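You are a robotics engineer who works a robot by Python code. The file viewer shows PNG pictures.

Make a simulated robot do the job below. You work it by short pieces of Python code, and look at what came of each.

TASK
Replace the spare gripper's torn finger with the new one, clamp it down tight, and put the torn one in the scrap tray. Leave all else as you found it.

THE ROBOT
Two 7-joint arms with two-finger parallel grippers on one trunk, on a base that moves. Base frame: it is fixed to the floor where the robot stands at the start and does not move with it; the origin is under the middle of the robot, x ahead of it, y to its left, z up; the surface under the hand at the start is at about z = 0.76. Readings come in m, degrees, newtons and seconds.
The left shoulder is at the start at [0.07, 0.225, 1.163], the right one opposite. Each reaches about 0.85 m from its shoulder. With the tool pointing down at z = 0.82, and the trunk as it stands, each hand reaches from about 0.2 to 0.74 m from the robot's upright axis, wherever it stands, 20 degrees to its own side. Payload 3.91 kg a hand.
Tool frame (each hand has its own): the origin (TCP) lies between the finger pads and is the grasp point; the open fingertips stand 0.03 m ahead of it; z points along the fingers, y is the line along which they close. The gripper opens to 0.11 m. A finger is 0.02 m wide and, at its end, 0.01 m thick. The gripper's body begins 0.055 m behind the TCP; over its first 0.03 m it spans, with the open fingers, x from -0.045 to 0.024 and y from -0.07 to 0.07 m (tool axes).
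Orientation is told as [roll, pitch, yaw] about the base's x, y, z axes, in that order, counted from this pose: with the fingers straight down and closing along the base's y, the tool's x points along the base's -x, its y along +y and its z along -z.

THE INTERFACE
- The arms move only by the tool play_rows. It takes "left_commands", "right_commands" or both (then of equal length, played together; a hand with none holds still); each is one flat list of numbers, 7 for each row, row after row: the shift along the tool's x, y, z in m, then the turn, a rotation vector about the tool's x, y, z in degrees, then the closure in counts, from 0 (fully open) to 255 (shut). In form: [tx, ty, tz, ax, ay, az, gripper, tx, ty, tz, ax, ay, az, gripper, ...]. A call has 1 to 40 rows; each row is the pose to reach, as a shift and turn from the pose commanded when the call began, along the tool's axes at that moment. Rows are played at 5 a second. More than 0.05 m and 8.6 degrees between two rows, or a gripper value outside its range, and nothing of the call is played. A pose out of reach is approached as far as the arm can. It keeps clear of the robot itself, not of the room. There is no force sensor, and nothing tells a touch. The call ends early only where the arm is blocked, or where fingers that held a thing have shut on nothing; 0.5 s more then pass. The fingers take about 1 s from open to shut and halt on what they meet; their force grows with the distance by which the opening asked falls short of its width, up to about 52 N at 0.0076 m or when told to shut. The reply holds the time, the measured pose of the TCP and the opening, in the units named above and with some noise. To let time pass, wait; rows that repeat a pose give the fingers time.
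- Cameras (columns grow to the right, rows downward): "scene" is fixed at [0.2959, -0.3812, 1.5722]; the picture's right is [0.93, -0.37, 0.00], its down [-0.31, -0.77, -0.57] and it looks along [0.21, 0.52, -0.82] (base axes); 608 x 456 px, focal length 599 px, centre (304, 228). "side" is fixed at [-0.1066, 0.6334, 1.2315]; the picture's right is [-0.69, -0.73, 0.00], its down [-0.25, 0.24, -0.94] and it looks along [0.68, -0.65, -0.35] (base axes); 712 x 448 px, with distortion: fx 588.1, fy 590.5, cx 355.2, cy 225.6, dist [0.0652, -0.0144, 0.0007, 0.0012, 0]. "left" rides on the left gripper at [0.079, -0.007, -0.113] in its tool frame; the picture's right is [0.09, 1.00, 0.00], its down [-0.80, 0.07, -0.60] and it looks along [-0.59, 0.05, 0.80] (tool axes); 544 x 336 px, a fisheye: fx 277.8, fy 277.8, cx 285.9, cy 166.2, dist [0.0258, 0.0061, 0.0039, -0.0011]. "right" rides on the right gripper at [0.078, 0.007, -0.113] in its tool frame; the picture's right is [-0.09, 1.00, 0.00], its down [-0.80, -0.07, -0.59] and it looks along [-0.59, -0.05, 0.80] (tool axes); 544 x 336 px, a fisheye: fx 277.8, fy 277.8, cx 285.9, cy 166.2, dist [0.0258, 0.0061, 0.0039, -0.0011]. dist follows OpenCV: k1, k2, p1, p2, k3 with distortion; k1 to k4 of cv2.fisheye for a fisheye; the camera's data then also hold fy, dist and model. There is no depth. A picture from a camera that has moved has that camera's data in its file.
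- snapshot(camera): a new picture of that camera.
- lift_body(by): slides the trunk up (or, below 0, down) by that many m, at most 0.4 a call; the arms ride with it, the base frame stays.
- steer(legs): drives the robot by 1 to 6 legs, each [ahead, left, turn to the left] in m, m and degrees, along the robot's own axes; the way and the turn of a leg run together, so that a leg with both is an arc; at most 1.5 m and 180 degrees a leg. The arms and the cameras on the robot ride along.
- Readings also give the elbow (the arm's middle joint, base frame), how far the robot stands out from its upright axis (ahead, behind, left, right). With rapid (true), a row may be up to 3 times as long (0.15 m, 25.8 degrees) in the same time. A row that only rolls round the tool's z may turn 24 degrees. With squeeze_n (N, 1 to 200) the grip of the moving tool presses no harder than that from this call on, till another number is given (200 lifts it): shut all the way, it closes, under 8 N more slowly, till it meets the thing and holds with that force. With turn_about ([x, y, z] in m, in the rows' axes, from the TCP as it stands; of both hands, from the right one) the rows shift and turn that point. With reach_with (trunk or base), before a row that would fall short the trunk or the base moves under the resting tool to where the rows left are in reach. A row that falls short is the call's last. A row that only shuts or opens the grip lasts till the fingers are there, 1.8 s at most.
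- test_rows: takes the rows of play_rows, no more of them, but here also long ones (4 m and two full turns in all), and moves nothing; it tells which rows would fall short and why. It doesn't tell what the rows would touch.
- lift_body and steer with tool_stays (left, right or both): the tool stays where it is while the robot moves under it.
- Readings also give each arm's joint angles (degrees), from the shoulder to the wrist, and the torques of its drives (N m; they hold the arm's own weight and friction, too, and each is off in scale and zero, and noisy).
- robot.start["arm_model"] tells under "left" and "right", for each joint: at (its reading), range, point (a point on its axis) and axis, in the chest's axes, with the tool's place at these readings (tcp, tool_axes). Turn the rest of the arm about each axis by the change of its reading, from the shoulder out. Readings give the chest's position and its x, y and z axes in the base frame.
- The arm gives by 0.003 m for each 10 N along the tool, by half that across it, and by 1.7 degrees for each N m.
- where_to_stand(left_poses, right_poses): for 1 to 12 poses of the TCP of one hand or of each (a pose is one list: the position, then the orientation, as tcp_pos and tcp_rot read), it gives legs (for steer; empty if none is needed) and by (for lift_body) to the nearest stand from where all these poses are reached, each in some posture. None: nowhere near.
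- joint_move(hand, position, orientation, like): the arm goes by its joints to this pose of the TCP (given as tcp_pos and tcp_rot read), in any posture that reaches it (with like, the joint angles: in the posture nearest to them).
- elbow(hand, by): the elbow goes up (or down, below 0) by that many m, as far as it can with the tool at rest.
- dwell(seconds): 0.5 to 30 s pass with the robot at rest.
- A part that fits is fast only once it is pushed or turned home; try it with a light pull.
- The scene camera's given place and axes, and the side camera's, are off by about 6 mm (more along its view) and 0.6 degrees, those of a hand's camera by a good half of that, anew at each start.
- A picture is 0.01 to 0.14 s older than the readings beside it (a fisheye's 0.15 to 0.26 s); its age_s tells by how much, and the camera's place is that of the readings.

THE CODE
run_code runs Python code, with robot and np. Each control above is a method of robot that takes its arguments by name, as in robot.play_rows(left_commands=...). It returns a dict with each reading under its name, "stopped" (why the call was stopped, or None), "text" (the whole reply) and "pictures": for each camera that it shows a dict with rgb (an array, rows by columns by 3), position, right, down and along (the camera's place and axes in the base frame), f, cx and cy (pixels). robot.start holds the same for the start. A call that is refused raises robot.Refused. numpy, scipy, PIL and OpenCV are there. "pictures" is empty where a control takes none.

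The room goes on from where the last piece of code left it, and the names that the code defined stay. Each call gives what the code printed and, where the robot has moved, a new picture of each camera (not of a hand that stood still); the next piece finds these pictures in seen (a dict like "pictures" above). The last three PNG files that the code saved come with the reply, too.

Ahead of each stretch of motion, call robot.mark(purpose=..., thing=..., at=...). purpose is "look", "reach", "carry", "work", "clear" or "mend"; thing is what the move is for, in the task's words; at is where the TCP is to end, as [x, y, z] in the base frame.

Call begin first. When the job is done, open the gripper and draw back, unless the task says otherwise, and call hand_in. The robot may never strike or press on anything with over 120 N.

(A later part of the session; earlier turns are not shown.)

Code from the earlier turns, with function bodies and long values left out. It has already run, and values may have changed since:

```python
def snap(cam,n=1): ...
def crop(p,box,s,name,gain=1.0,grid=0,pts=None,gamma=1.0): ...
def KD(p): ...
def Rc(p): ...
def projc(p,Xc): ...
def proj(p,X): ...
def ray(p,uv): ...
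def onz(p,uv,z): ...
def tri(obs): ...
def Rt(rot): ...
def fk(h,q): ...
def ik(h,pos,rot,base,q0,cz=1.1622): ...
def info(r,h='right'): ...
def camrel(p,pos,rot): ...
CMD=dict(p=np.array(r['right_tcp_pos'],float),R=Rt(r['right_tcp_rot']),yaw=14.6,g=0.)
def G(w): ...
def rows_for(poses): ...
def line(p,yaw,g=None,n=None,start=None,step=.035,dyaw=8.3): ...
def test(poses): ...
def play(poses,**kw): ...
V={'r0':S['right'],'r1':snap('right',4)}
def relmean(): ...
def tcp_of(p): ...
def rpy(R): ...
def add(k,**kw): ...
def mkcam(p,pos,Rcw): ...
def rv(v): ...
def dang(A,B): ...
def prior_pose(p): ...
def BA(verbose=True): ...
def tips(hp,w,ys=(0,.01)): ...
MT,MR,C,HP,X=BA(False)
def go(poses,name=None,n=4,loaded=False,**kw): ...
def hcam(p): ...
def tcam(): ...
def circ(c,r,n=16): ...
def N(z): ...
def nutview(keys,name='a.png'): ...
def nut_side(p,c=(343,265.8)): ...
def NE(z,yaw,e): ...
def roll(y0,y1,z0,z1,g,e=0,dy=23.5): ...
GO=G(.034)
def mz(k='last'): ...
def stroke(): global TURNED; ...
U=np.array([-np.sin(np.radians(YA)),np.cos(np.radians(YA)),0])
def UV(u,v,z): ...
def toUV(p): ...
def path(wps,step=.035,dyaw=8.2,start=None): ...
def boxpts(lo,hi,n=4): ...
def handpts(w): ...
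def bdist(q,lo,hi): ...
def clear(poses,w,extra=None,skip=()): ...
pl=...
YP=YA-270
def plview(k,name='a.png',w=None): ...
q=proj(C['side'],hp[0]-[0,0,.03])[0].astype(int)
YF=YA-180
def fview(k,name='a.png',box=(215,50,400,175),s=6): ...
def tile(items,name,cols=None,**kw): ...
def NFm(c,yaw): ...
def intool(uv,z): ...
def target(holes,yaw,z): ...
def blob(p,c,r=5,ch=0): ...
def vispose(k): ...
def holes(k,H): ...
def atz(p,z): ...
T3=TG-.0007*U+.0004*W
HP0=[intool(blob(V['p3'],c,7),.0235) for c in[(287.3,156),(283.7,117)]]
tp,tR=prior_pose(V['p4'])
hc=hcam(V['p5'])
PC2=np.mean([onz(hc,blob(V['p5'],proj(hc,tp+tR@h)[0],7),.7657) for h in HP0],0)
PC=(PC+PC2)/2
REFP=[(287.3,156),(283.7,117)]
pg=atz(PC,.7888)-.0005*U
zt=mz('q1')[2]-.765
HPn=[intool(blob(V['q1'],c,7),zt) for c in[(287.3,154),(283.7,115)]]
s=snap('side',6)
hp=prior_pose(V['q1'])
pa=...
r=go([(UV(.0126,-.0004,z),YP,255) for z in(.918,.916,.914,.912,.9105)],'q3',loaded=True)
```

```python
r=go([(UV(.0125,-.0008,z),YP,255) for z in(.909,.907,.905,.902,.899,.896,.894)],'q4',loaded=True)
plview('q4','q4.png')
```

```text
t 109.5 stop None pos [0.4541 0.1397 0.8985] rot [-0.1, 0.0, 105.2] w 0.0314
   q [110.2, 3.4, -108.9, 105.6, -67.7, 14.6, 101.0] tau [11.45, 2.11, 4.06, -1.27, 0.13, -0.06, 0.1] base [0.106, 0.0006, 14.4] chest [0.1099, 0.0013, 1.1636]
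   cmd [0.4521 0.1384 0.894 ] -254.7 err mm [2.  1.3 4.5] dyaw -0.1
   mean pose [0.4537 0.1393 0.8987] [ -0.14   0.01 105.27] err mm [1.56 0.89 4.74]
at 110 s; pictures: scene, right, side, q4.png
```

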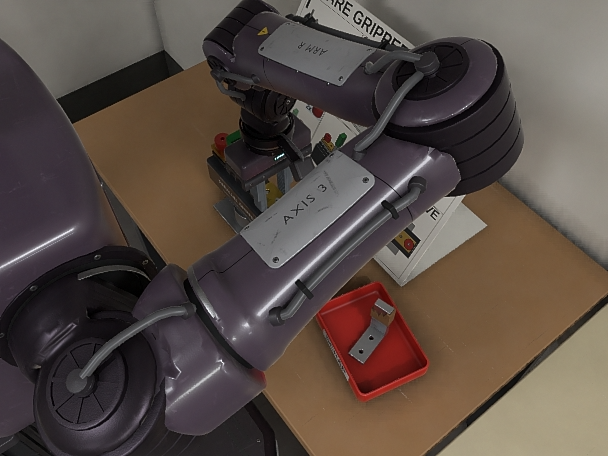

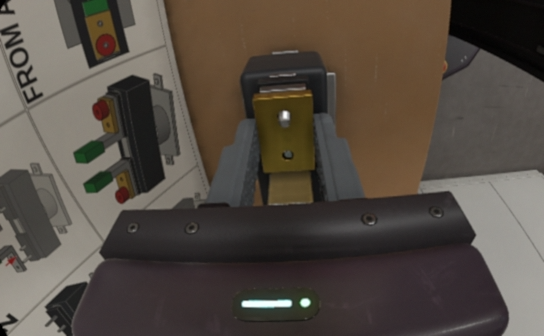

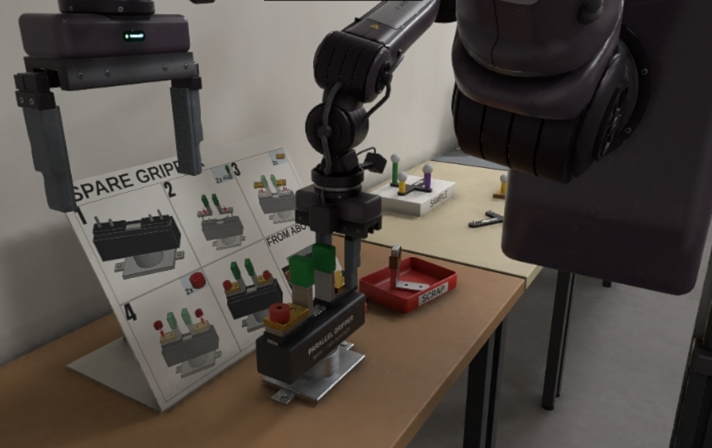

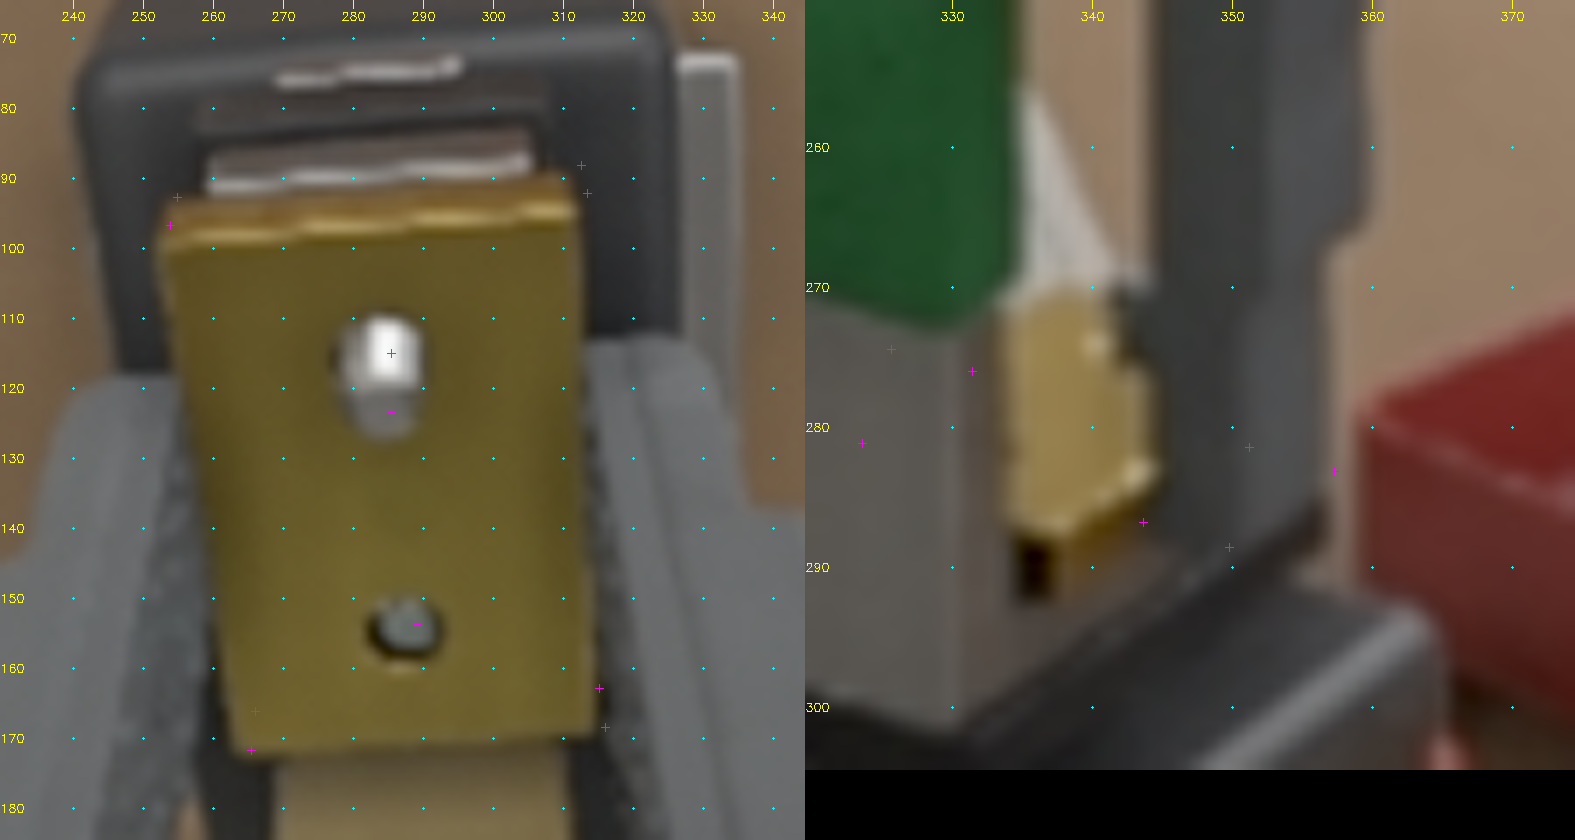

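```python
CMD['p']=CMD['p']+[.0003,.0006,0]
NS=(onz(hcam(V['s2']),blob(V['s2'],(282.3,143),7),.7722)+onz(hcam(V['s1']),blob(V['s1'],(285.4,141.7),7),.7722))/2;print(NS)
robot.mark(purpose='clear',thing='clamp plate',at=list(UV(.013,0,.92)))
r=go([(UV(.013,0,.8975),YP,255),(UV(.013,0,.8975),YP,G(.044))],'q5')
pa=path([(UV(.012,0,.918),YP,G(.044),.015),(UV(-.02,.004,.928),YP+20,G(.044)),(atz(NS,.90)+[-.01,.015,0],-170,G(.044)),(atz(NS,.83),-128,G(.04)),(atz(NS,.80),-120,G(.04),.02)])+[(atz(NS,z),-120,G(.04)) for z in(.794,.7915)]
clear(pa,.044)
robot.mark(purpose='reach',thing='nut',at=list(atz(NS,.7915)))
r=go(pa,'m0')
sd6=snap('side',6);sc6=snap('scene',6)
tile([(V['m0'],(240,85,335,175),6,proj(tcam(),circ([0,0,.019],.013)+[np.array([0,0,.019])])),(sd6,(320,255,370,310),12,proj(C['side'],pl)),(sc6,(245,170,300,228),12,proj(C['scene'],pl))],'m0.png',gamma=.6,grid=5)
```

```text
[0.5198 0.0352 0.7722]
t 110.4 stop None pos [0.4528 0.1395 0.9001] rot [-0.1, 0.1, 105.2] w 0.0443
   q [110.3, 3.5, -108.8, 105.6, -67.8, 14.7, 100.9] tau [13.2, 1.93, 5.07, -2.05, -0.18, 0.17, 0.1] base [0.106, 0.0006, 14.4] chest [0.1104, 0.0015, 1.1634]
   cmd [0.4528 0.1391 0.8975] -254.7 err mm [0.  0.4 2.6] dyaw -0.1
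   mean pose [0.4536 0.1385 0.8991] [ -0.09   0.1  105.25] err mm [ 0.83 -0.6   1.63]
21 rows {'spare': (0.0212, 'body', 20), 'stack': (0.0092, 'fing', 0), 'stud': (0.019, 'fing', 0), 'upR': (0.0178, 'fing', 0), 'upL': (0.0434, 'body', 0), 'tray': (0.018, 'fing', 19), 'board': (0.0329, 'fing', 20)}
t 115.0 stop None pos [0.5193 0.034  0.7901] rot [0.0, -0.1, -119.9] w 0.0413
   q [106.9, 14.9, -131.4, 107.5, -50.4, 5.3, -47.1] tau [13.92, 0.36, 3.87, -1.02, -0.04, -0.01, 0.09] base [0.106, 0.0006, 14.4] chest [0.1107, 0.001, 1.1633]
   cmd [0.5198 0.0352 0.7915] -120 err mm [-0.5 -1.2 -1.4] dyaw 0.1
   mean pose [0.5205 0.0349 0.79  ] [   0.03   -0.12 -119.87] err mm [ 0.7  -0.25 -1.5 ]
at 115 s; pictures: scene, right, side, m0.png
```

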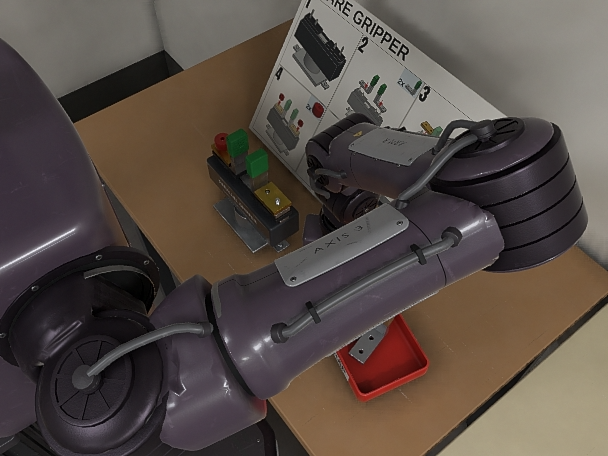

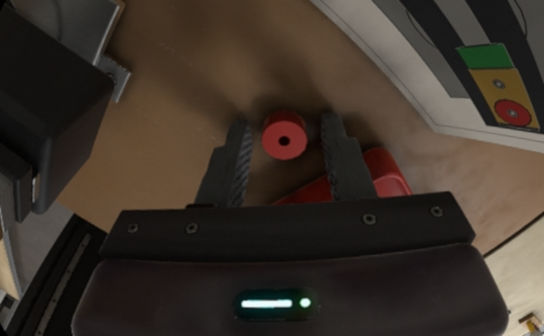

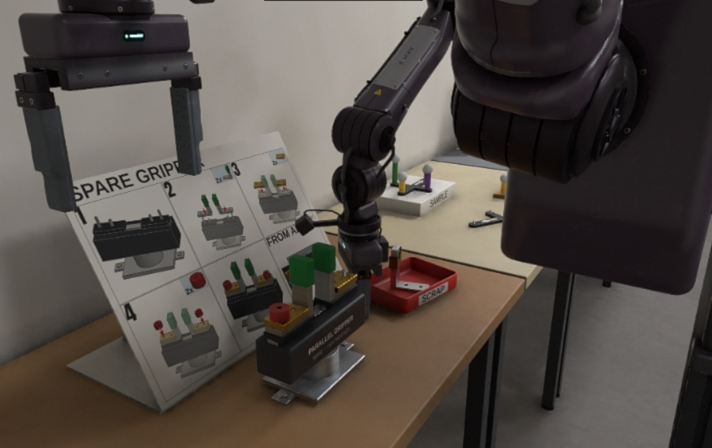

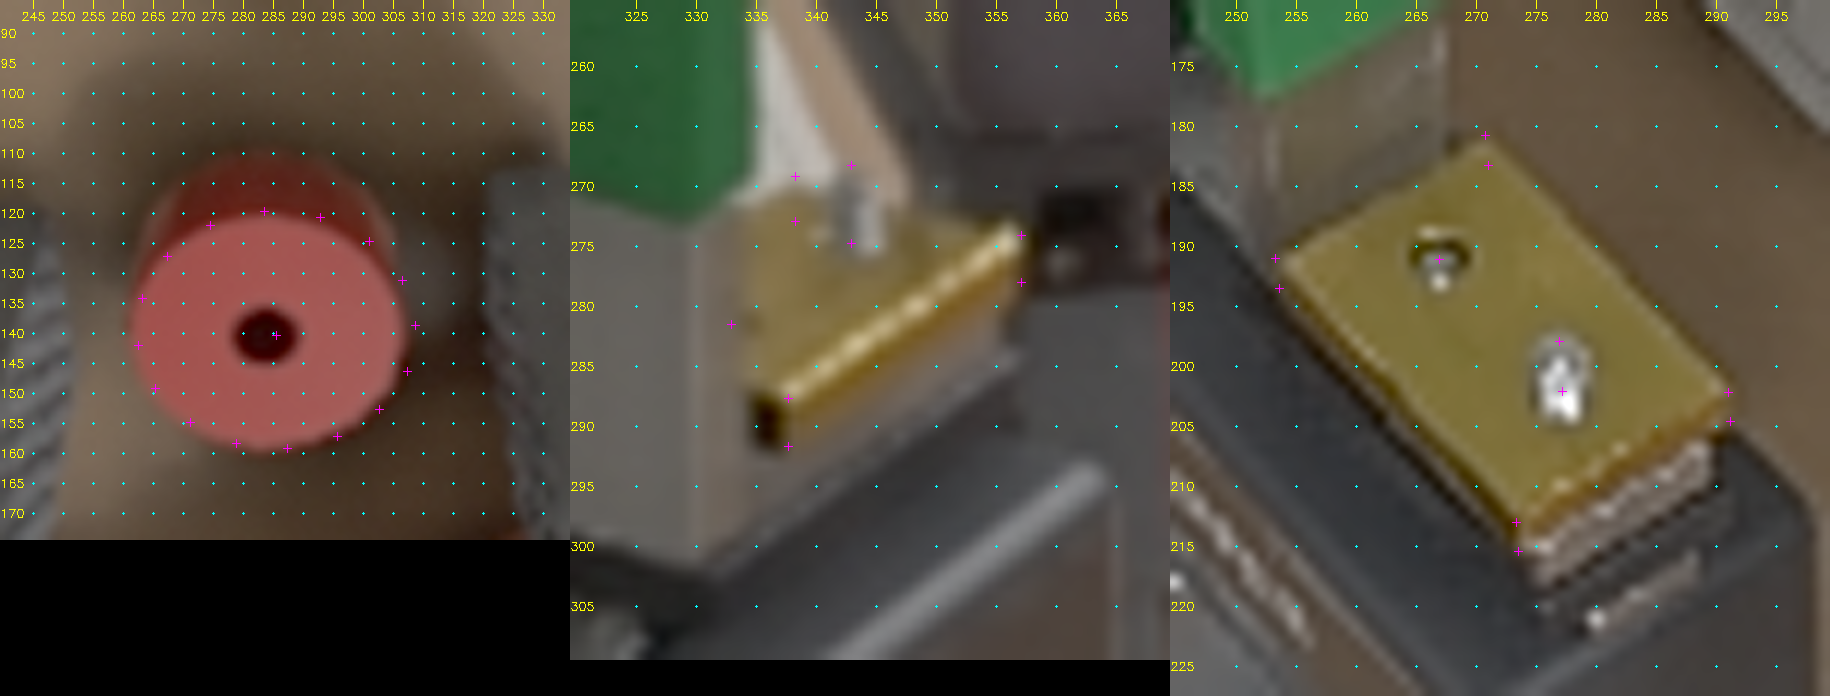

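```python
r=go([(CMD['p'],-120,255)],'m1',loaded=True)
zt=mz('m1')[2]-.7722;hn=intool(blob(V['m1'],(285.4,141),7),zt);print(zt,hn)
Y0=28.;TG=N(.882+.014+zt+.006)-Rt([0,0,Y0])@(hn*[1,1,0]);print(TG)
pa=path([(atz(NS,.81),-118,255,.02),(atz(NS,.875),-80,255),(UV(-.05,.012,.932),-20,255),(TG+[0,0,.008],Y0-4,255,.02),(TG,Y0,255,.006)])
clear(pa,.026);test(pa)
robot.mark(purpose='carry',thing='nut',at=list(atz(TG,.910)))
r=go(pa,'m2')
def nutview2(k,name):
    p=dict(V[k],loaded=True);s=snap('side',6);V[k]['side']=s
    tile([(p,(235,75,345,175),8,proj(hcam(p),pl)),(s,(315,240,375,300),13)],name,gamma=.7,grid=10)
nutview2('m2','m2.png');print(blob(V['m2'],(285.4,141),7))
```

```text
t 116.0 stop None pos [0.5196 0.0341 0.7906] rot [0.0, -0.2, -119.9] w 0.0243
   q [107.0, 14.8, -131.4, 107.5, -50.5, 5.5, -47.1] tau [13.77, 0.55, 4.17, -0.81, -0.07, 0.11, 0.08] base [0.106, 0.0006, 14.4] chest [0.1107, 0.001, 1.1633]
   cmd [0.5198 0.0352 0.7915] -120 err mm [-0.2 -1.1 -0.9] dyaw 0.1
   mean pose [0.5208 0.035  0.7905] [   0.03   -0.21 -119.88] err mm [ 1.   -0.17 -1.  ]
0.018301237800716352 [ 0.0002 -0.      0.0183]
[0.4563 0.1267 0.9203]
20 rows {'spare': (0.025, 'body', 0), 'stack': (0.0153, 'fing', 19), 'stud': (0.0104, 'fing', 19), 'upR': (0.0094, 'fing', 19), 'upL': (0.0421, 'body', 19), 'tray': (0.0256, 'fing', 0), 'board': (0.0439, 'fing', 0)}
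every row is in reach
t 120.5 stop None pos [0.4569 0.1268 0.9224] rot [-0.2, 0.1, 27.5] w 0.0241
   q [135.1, -3.4, -126.9, 112.1, -38.2, 28.8, -169.3] tau [12.06, 6.34, 3.2, -3.98, -0.17, 0.09, 0.13] base [0.106, 0.0006, 14.4] chest [0.1102, 0.0015, 1.1629]
   cmd [0.4563 0.1267 0.9203] 28.0 err mm [0.6 0.1 2.1] dyaw -0.5
   mean pose [0.4569 0.1266 0.9222] [-0.13  0.09 27.56] err mm [ 0.56 -0.08  1.9 ]
[284.9866 141.2756]
at 120 s; pictures: scene, right, side, m2.png
```

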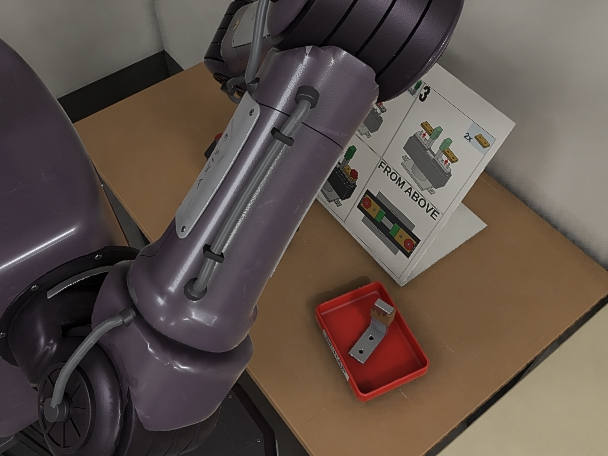

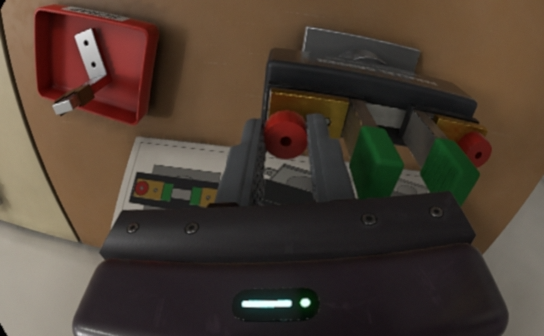

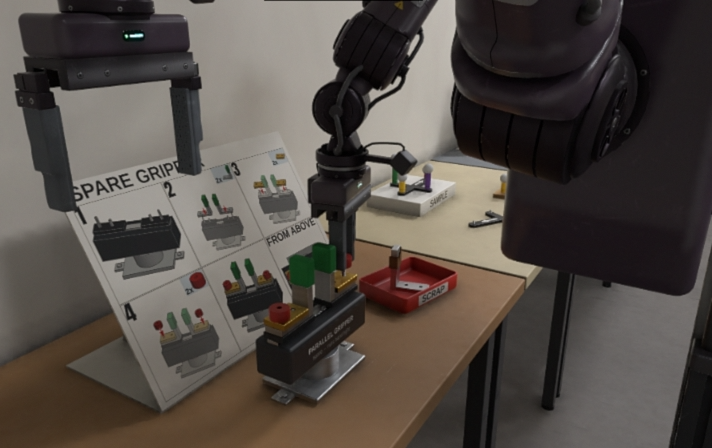

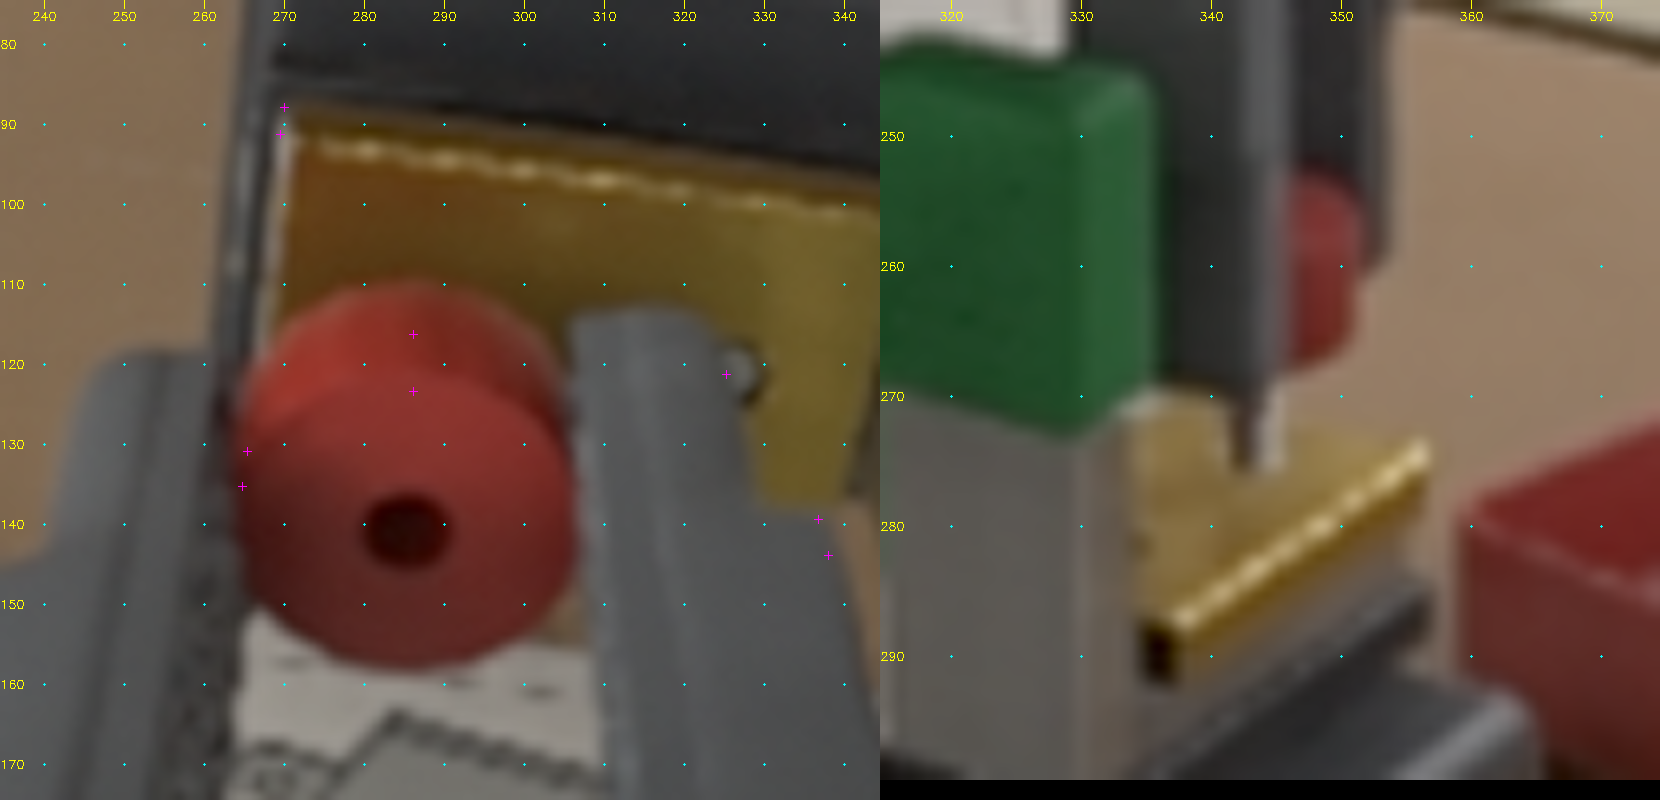

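```python
robot.mark(purpose='work',thing='nut',at=list(N(.9065)))
r=go([(N(z),Y0,255) for z in(.918,.916,.914,.912,.9095,.907)],'m3',loaded=True)
nutview2('m3','m3.png');print(blob(V['m3'],(285.4,141),7))
```

```text
t 121.9 stop None pos [0.4554 0.126  0.911 ] rot [-0.3, 0.1, 28.0] w 0.0241
   q [133.6, -4.5, -127.7, 111.5, -37.8, 27.5, -169.6] tau [7.85, 2.49, 2.37, -2.78, 0.46, -0.22, 0.11] base [0.106, 0.0006, 14.4] chest [0.1099, -0.0005, 1.1627]
   cmd [0.4562 0.1266 0.907 ] 28.0 err mm [-0.8 -0.6  4. ] dyaw 0.0
   mean pose [0.456  0.1265 0.9117] [-0.21  0.09 28.03] err mm [-0.18 -0.06  4.66]
[284.9881 141.1687]
at 122 s; pictures: scene, right, side, m3.png
```

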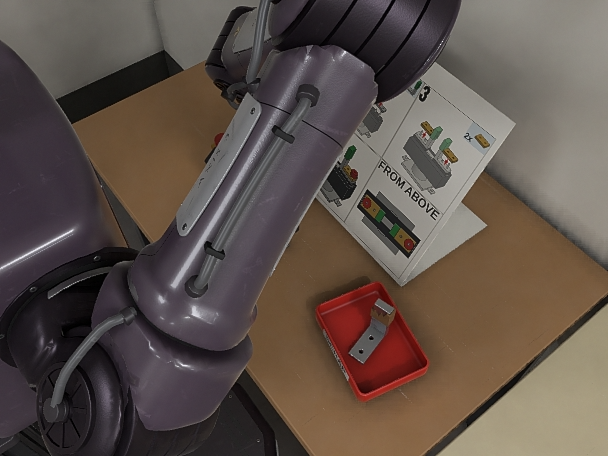

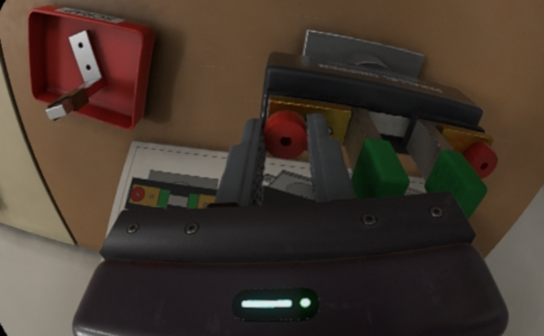

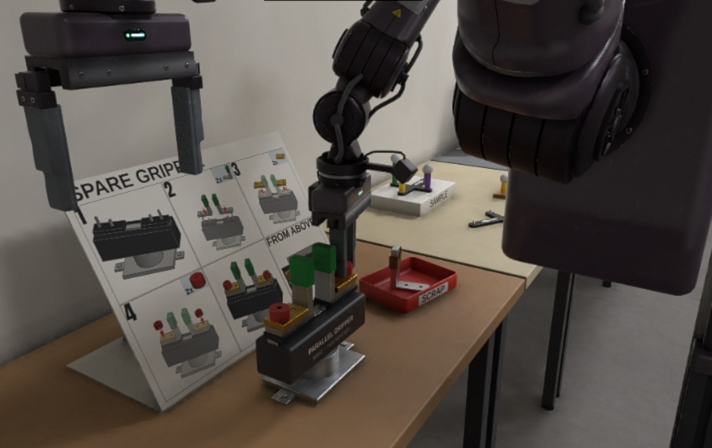

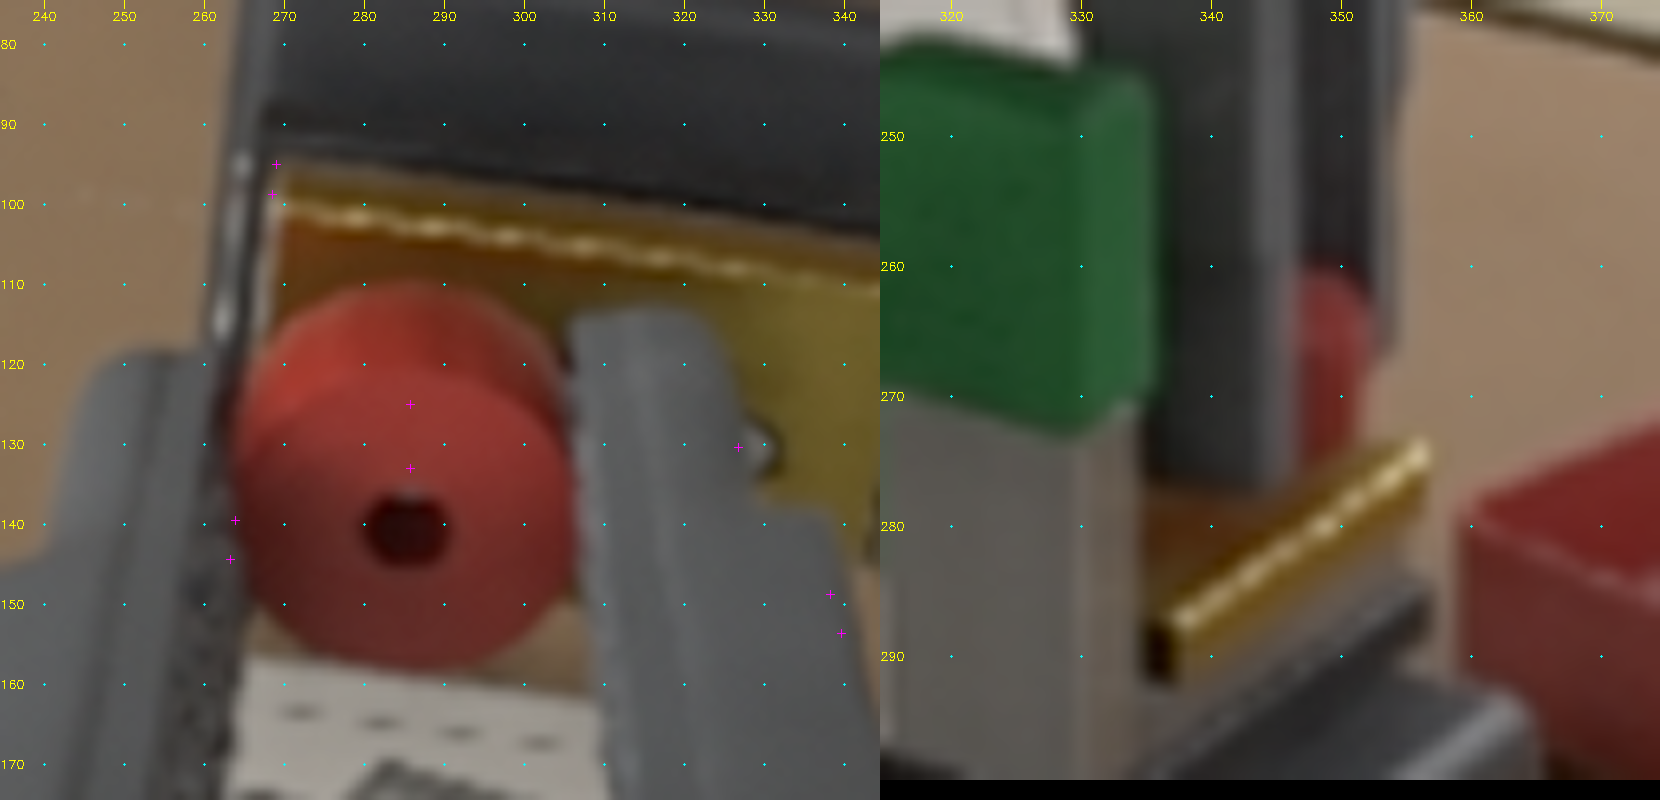

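```python
def nut_up(): 
    c=nut_side(snap('side',6),(343,264.3));print('nut above first seat mm',round((265.76-c[1])/.65,2),c);return (265.76-c[1])/.65
r=go(roll(Y0,-200,.908,.908,255),'m4',loaded=True);nut_up()
r=go(roll(-200,-318,.908,.909,255),'m5',loaded=True);ON=346
nutview2('m5','m5.png');print(blob(V['m5'],(285.4,141),7))
```

```text
t 124.4 stop None pos [0.4555 0.1263 0.9109] rot [-0.1, -0.2, 159.9] w 0.0241
   q [109.1, 7.2, -105.5, 107.7, -71.6, 13.9, 44.8] tau [11.17, 1.84, 3.52, -1.59, -0.21, 0.09, 0.14] base [0.106, 0.0006, 14.4] chest [0.1115, 0.0011, 1.1625]
   cmd [0.4562 0.1266 0.908 ] -200.0 err mm [-0.7 -0.3  2.9] dyaw -0.1
   mean pose [0.4566 0.1266 0.9103] [ -0.09  -0.1  159.96] err mm [0.39 0.01 2.35]
nut above first seat mm 2.94 (np.float64(342.87), np.float64(263.85))
t 125.9 stop None pos [0.4554 0.1264 0.9106] rot [-0.1, -0.1, 41.9] w 0.0241
   q [108.2, 7.3, -104.5, 107.6, -73.0, 13.2, 162.7] tau [12.03, 2.12, 4.64, -1.69, -0.69, 0.33, 0.1] base [0.106, 0.0006, 14.4] chest [0.1109, 0.0012, 1.1624]
   cmd [0.4562 0.1266 0.909 ] -318.0 err mm [-0.8 -0.2  1.6] dyaw -0.1
   mean pose [0.456  0.1262 0.9102] [-0.06 -0.12 41.88] err mm [-0.22 -0.38  1.15]
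[284.757  141.4641]
at 126 s; pictures: scene, right, side, m5.png
```

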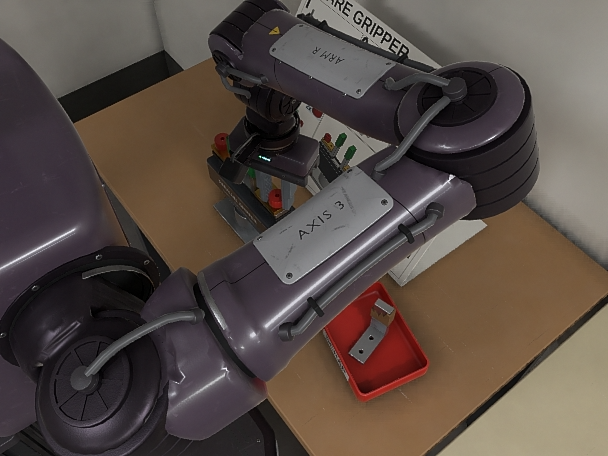

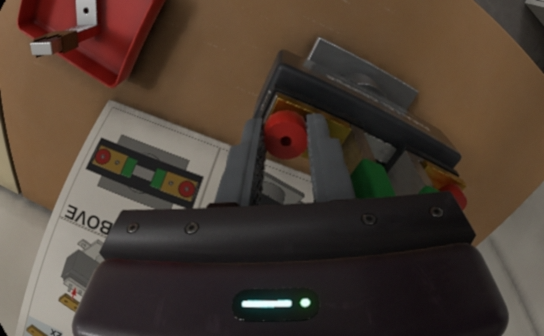

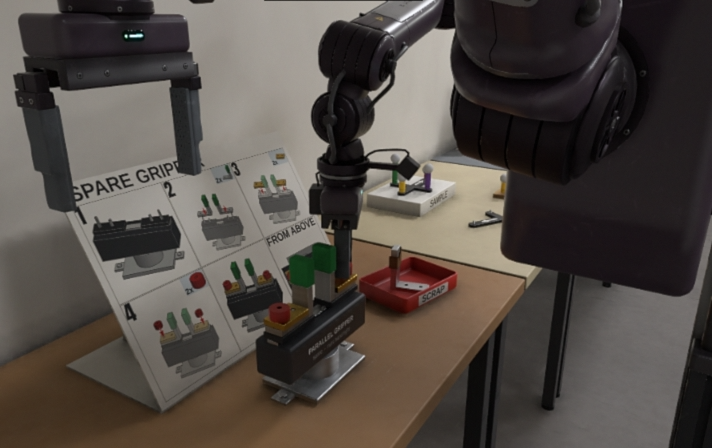

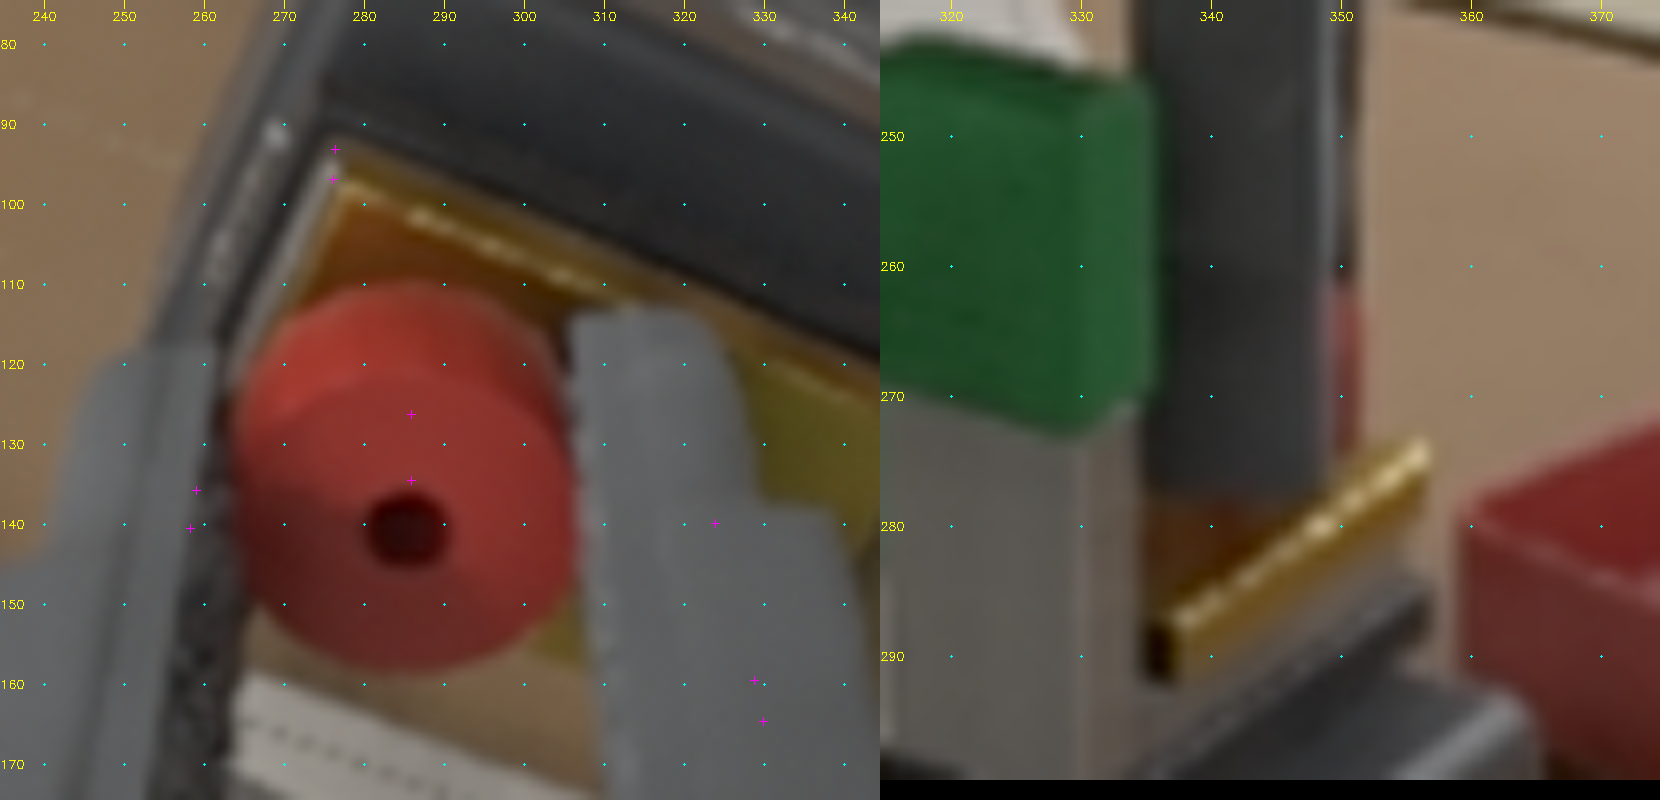

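```python
def rewind(z,y1=28.):
    y=CMD['yaw'];return go([(CMD['p'],y,GO)]+roll(y,y1,z,z,GO),'open')
z=.9095
rewind(z);print(intool(blob(V['open'],(285.4,141),7),mz()[2]-.8912))
r=go([(CMD['p'],28,255)]+roll(28,-200,z,z-.001,255),'m6',loaded=True);nut_up()
r=go(roll(-200,-318,z-.001,z-.0012,255),'m7',loaded=True);ON+=346
nutview2('m7','m7.png')
```

```text
t 130.0 stop None pos [0.4557 0.1276 0.9101] rot [-0.1, 0.1, 28.0] w 0.034
   q [141.7, -10.6, -134.7, 112.9, -23.2, 30.0, -162.9] tau [11.45, 7.83, 1.67, -3.77, -0.19, 0.26, 0.11] base [0.106, 0.0006, 14.4] chest [0.1104, 0.0008, 1.1627]
   cmd [0.4562 0.1266 0.9095] 28.0 err mm [-0.5  1.   0.6] dyaw 0.0
   mean pose [0.456  0.1274 0.9092] [-0.06  0.08 27.95] err mm [-0.17  0.85 -0.34]
[-0.0011 -0.0002  0.018 ]
t 133.1 stop None pos [0.4554 0.1274 0.9101] rot [-0.3, 0.1, 159.6] w 0.0246
   q [112.2, 6.2, -108.5, 108.3, -67.8, 15.8, 46.7] tau [11.97, 3.0, 4.73, -2.58, -0.01, -0.36, 0.07] base [0.106, 0.0006, 14.4] chest [0.1106, 0.0017, 1.1614]
   cmd [0.4562 0.1266 0.9085] -200.0 err mm [-0.8  0.8  1.6] dyaw -0.4
   mean pose [0.4558 0.1264 0.9093] [ -0.19   0.02 159.58] err mm [-0.38 -0.16  0.8 ]
nut above first seat mm 1.8 (np.float64(342.92), np.float64(264.59))
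t 134.6 stop None pos [0.4561 0.1266 0.9107] rot [-0.3, 0.0, 41.8] w 0.0246
   q [109.1, 6.9, -105.5, 107.6, -71.9, 13.9, 163.0] tau [11.73, 3.09, 4.31, -1.69, -0.63, 0.48, 0.05] base [0.106, 0.0007, 14.4] chest [0.1107, 0.0027, 1.1609]
   cmd [0.4562 0.1266 0.9083] -318.0 err mm [-0.1  0.   2.4] dyaw -0.2
   mean pose [0.4563 0.1262 0.9098] [-0.25 -0.01 41.78] err mm [ 0.08 -0.39  1.47]
at 135 s; pictures: scene, side, m7.png
```

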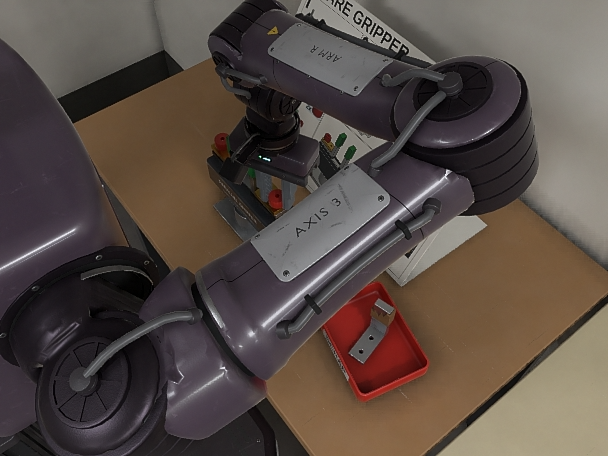

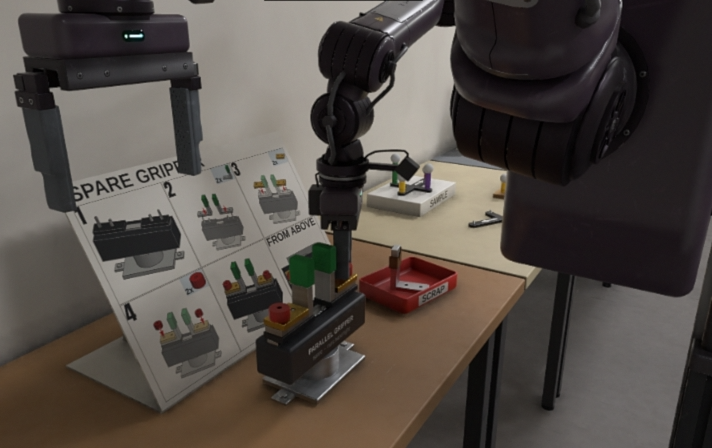

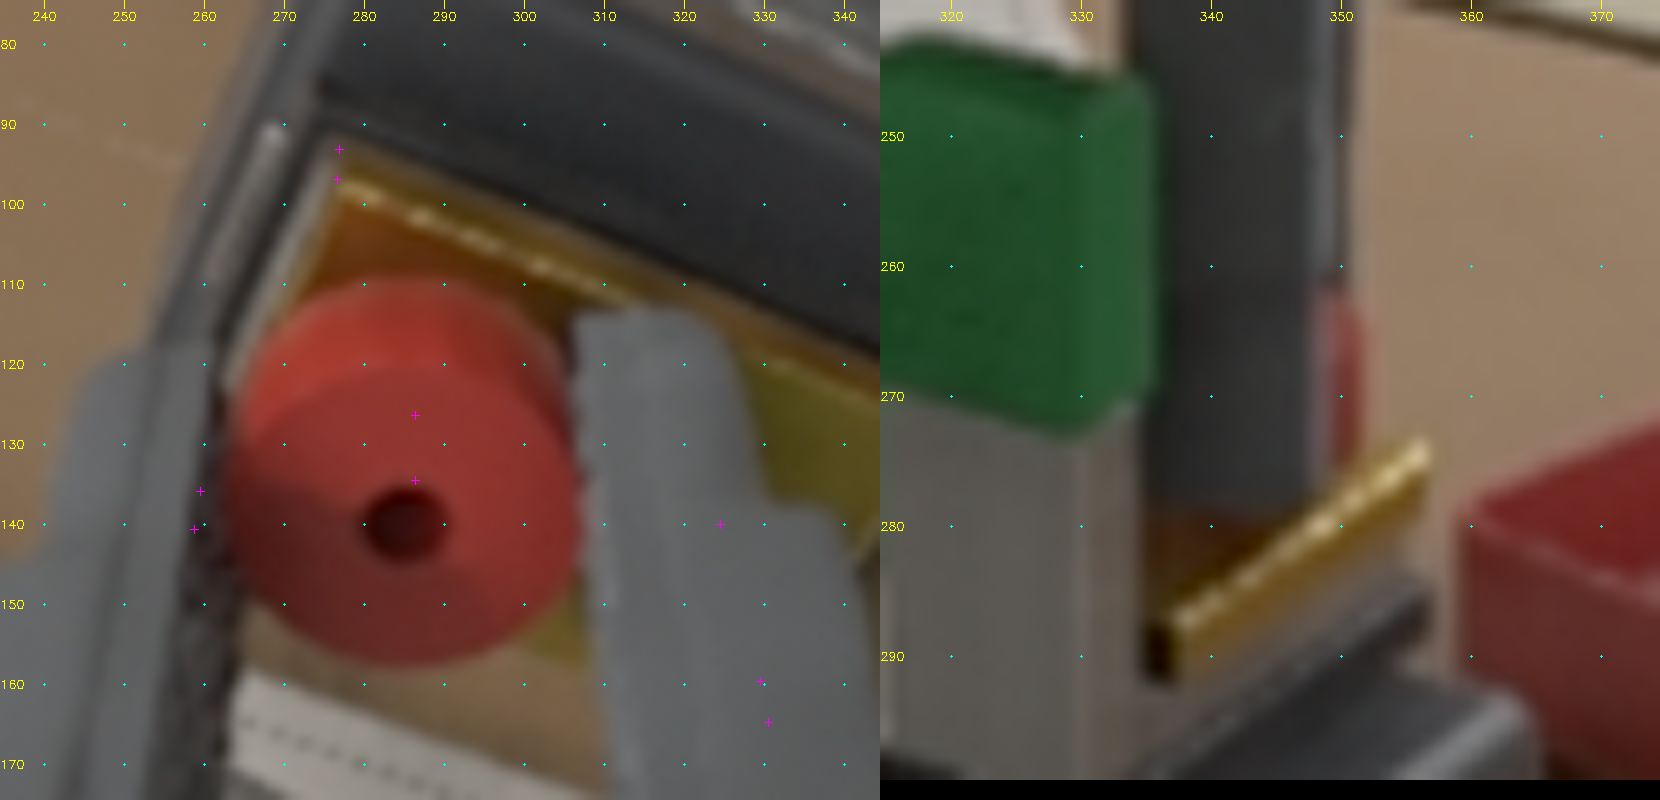

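```python
z=.9085
rewind(z)
r=go([(CMD['p'],28,255)]+roll(28,-318,z,z-.001,255),'m8',loaded=True);ON+=346
if abs(r['right_joint torques'][6])<.25 and not r['stopped']:
    z=.9072
    rewind(z,33.)
    r=go([(CMD['p'],33,255)]+roll(33,-200,z,z-.0006,255),'m9',loaded=True);nut_up()
nutview2('last','m9.png')
```

```text
t 138.7 stop None pos [0.4538 0.1261 0.9094] rot [-0.2, 0.3, 28.1] w 0.0337
   q [140.2, -9.7, -133.8, 112.7, -25.4, 29.4, -164.0] tau [11.24, 6.71, 2.03, -4.25, -0.08, 0.08, 0.07] base [0.106, 0.0006, 14.4] chest [0.1105, 0.0024, 1.1627]
   cmd [0.4562 0.1266 0.9085] 28.0 err mm [-2.4 -0.5  0.9] dyaw 0.1
   mean pose [0.4547 0.1263 0.9081] [-0.11  0.24 28.05] err mm [-1.49 -0.31 -0.36]
t 142.7 stop None pos [0.4547 0.1257 0.9078] rot [-0.3, 0.0, 41.9] w 0.0241
   q [107.9, 6.9, -104.8, 107.3, -73.0, 13.1, 162.5] tau [13.44, 3.18, 5.42, -2.4, 0.18, -0.37, 0.11] base [0.106, 0.0006, 14.4] chest [0.1098, 0.0013, 1.1627]
   cmd [0.4562 0.1266 0.9075] -318.0 err mm [-1.5 -0.9  0.3] dyaw -0.1
   mean pose [0.4556 0.1262 0.9077] [-0.27  0.04 41.96] err mm [-0.63 -0.39  0.16]
t 146.8 stop None pos [0.4552 0.1261 0.9079] rot [-0.2, 0.1, 33.1] w 0.0341
   q [141.5, -11.0, -135.1, 112.7, -22.8, 29.8, -167.9] tau [10.22, 7.75, 1.73, -4.32, -0.15, 0.13, 0.1] base [0.106, 0.0006, 14.4] chest [0.1094, 0.0018, 1.1631]
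   cmd [0.4562 0.1266 0.9072] 33.0 err mm [-1.  -0.5  0.7] dyaw 0.1
   mean pose [0.4563 0.1268 0.9078] [-0.15  0.03 33.14] err mm [0.16 0.24 0.64]
t 149.9 stop None pos [0.4551 0.1255 0.9075] rot [-0.1, 0.0, 160.0] w 0.0239
   q [112.3, 6.0, -108.9, 108.3, -67.4, 15.8, 46.3] tau [12.97, 1.78, 5.75, -2.1, 0.47, 0.11, 0.08] base [0.106, 0.0006, 14.4] chest [0.111, 0.0005, 1.1628]
   cmd [0.4562 0.1266 0.9066] -200.0 err mm [-1.1 -1.1  0.9] dyaw 0.0
   mean pose [0.456  0.1256 0.9075] [ -0.02  -0.   160.01] err mm [-0.17 -0.96  0.85]
nut above first seat mm 0.08 (np.float64(342.91), np.float64(265.71))
at 150 s; pictures: scene, right, side, m9.png
```

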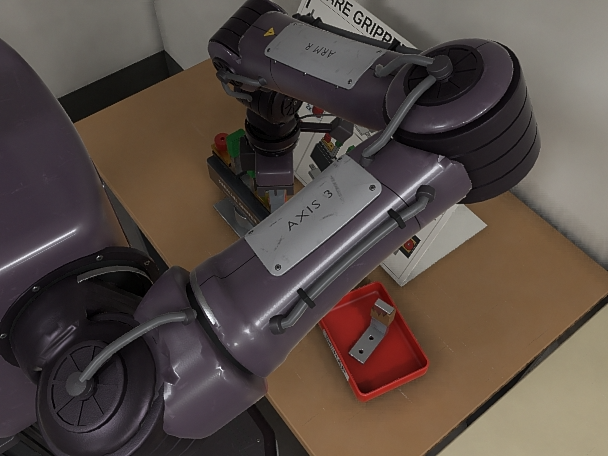

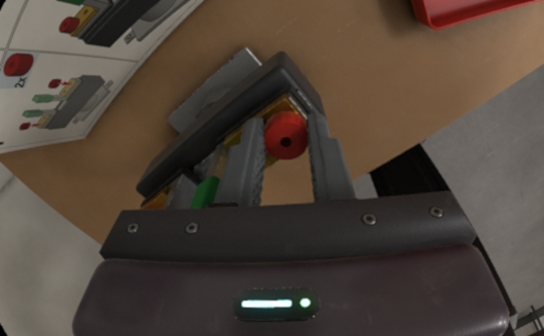

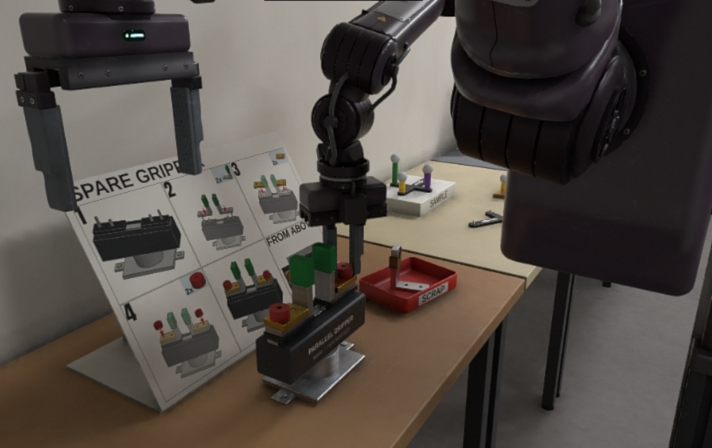

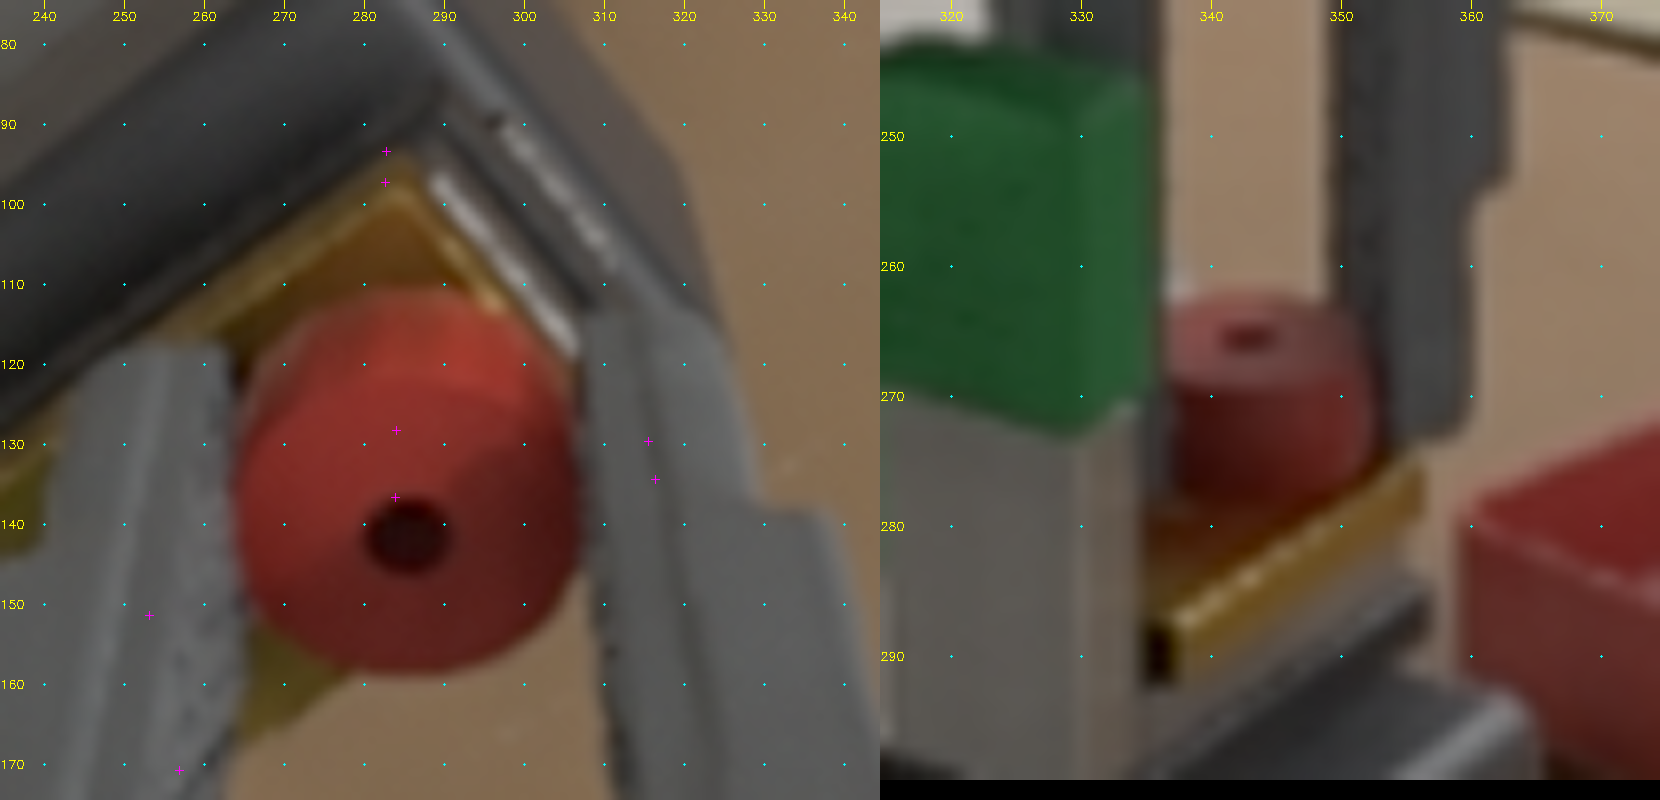

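```python
for y in(-270,-321):
    r=go(roll(CMD['yaw'],y,.9066,.9066,255,dy=15),'m10',loaded=True)
    if abs(r['right_joint torques'][6])>.25 or r['stopped']: break
print(ON+33-CMD['yaw'])
nutview2('last','m10.png')
```

```text
t 151.3 stop None pos [0.4547 0.1254 0.9074] rot [-0.2, 0.1, 89.7] w 0.0239
   q [110.8, 6.3, -107.6, 107.9, -69.4, 14.8, 115.9] tau [12.75, 2.23, 4.77, -2.17, 0.05, -0.25, 0.06] base [0.106, 0.0006, 14.4] chest [0.1108, 0.0011, 1.1614]
   cmd [0.4562 0.1266 0.9066] -270.0 err mm [-1.5 -1.2  0.8] dyaw -0.3
   mean pose [0.4556 0.1253 0.9073] [-0.14  0.08 89.68] err mm [-0.58 -1.25  0.72]
t 152.4 stop None pos [0.4553 0.1247 0.9076] rot [-0.3, 0.1, 39.1] w 0.0239
   q [108.0, 6.9, -105.1, 107.3, -72.6, 13.2, 165.5] tau [12.92, 2.3, 4.89, -2.81, 0.0, -0.29, 0.09] base [0.106, 0.0006, 14.4] chest [0.1108, 0.0012, 1.1618]
   cmd [0.4562 0.1266 0.9066] -321.0 err mm [-0.9 -1.9  1. ] dyaw 0.1
   mean pose [0.4555 0.1253 0.9077] [-0.2   0.06 39.06] err mm [-0.64 -1.27  1.14]
1392.0
at 152 s; pictures: scene, right, side, m10.png
```

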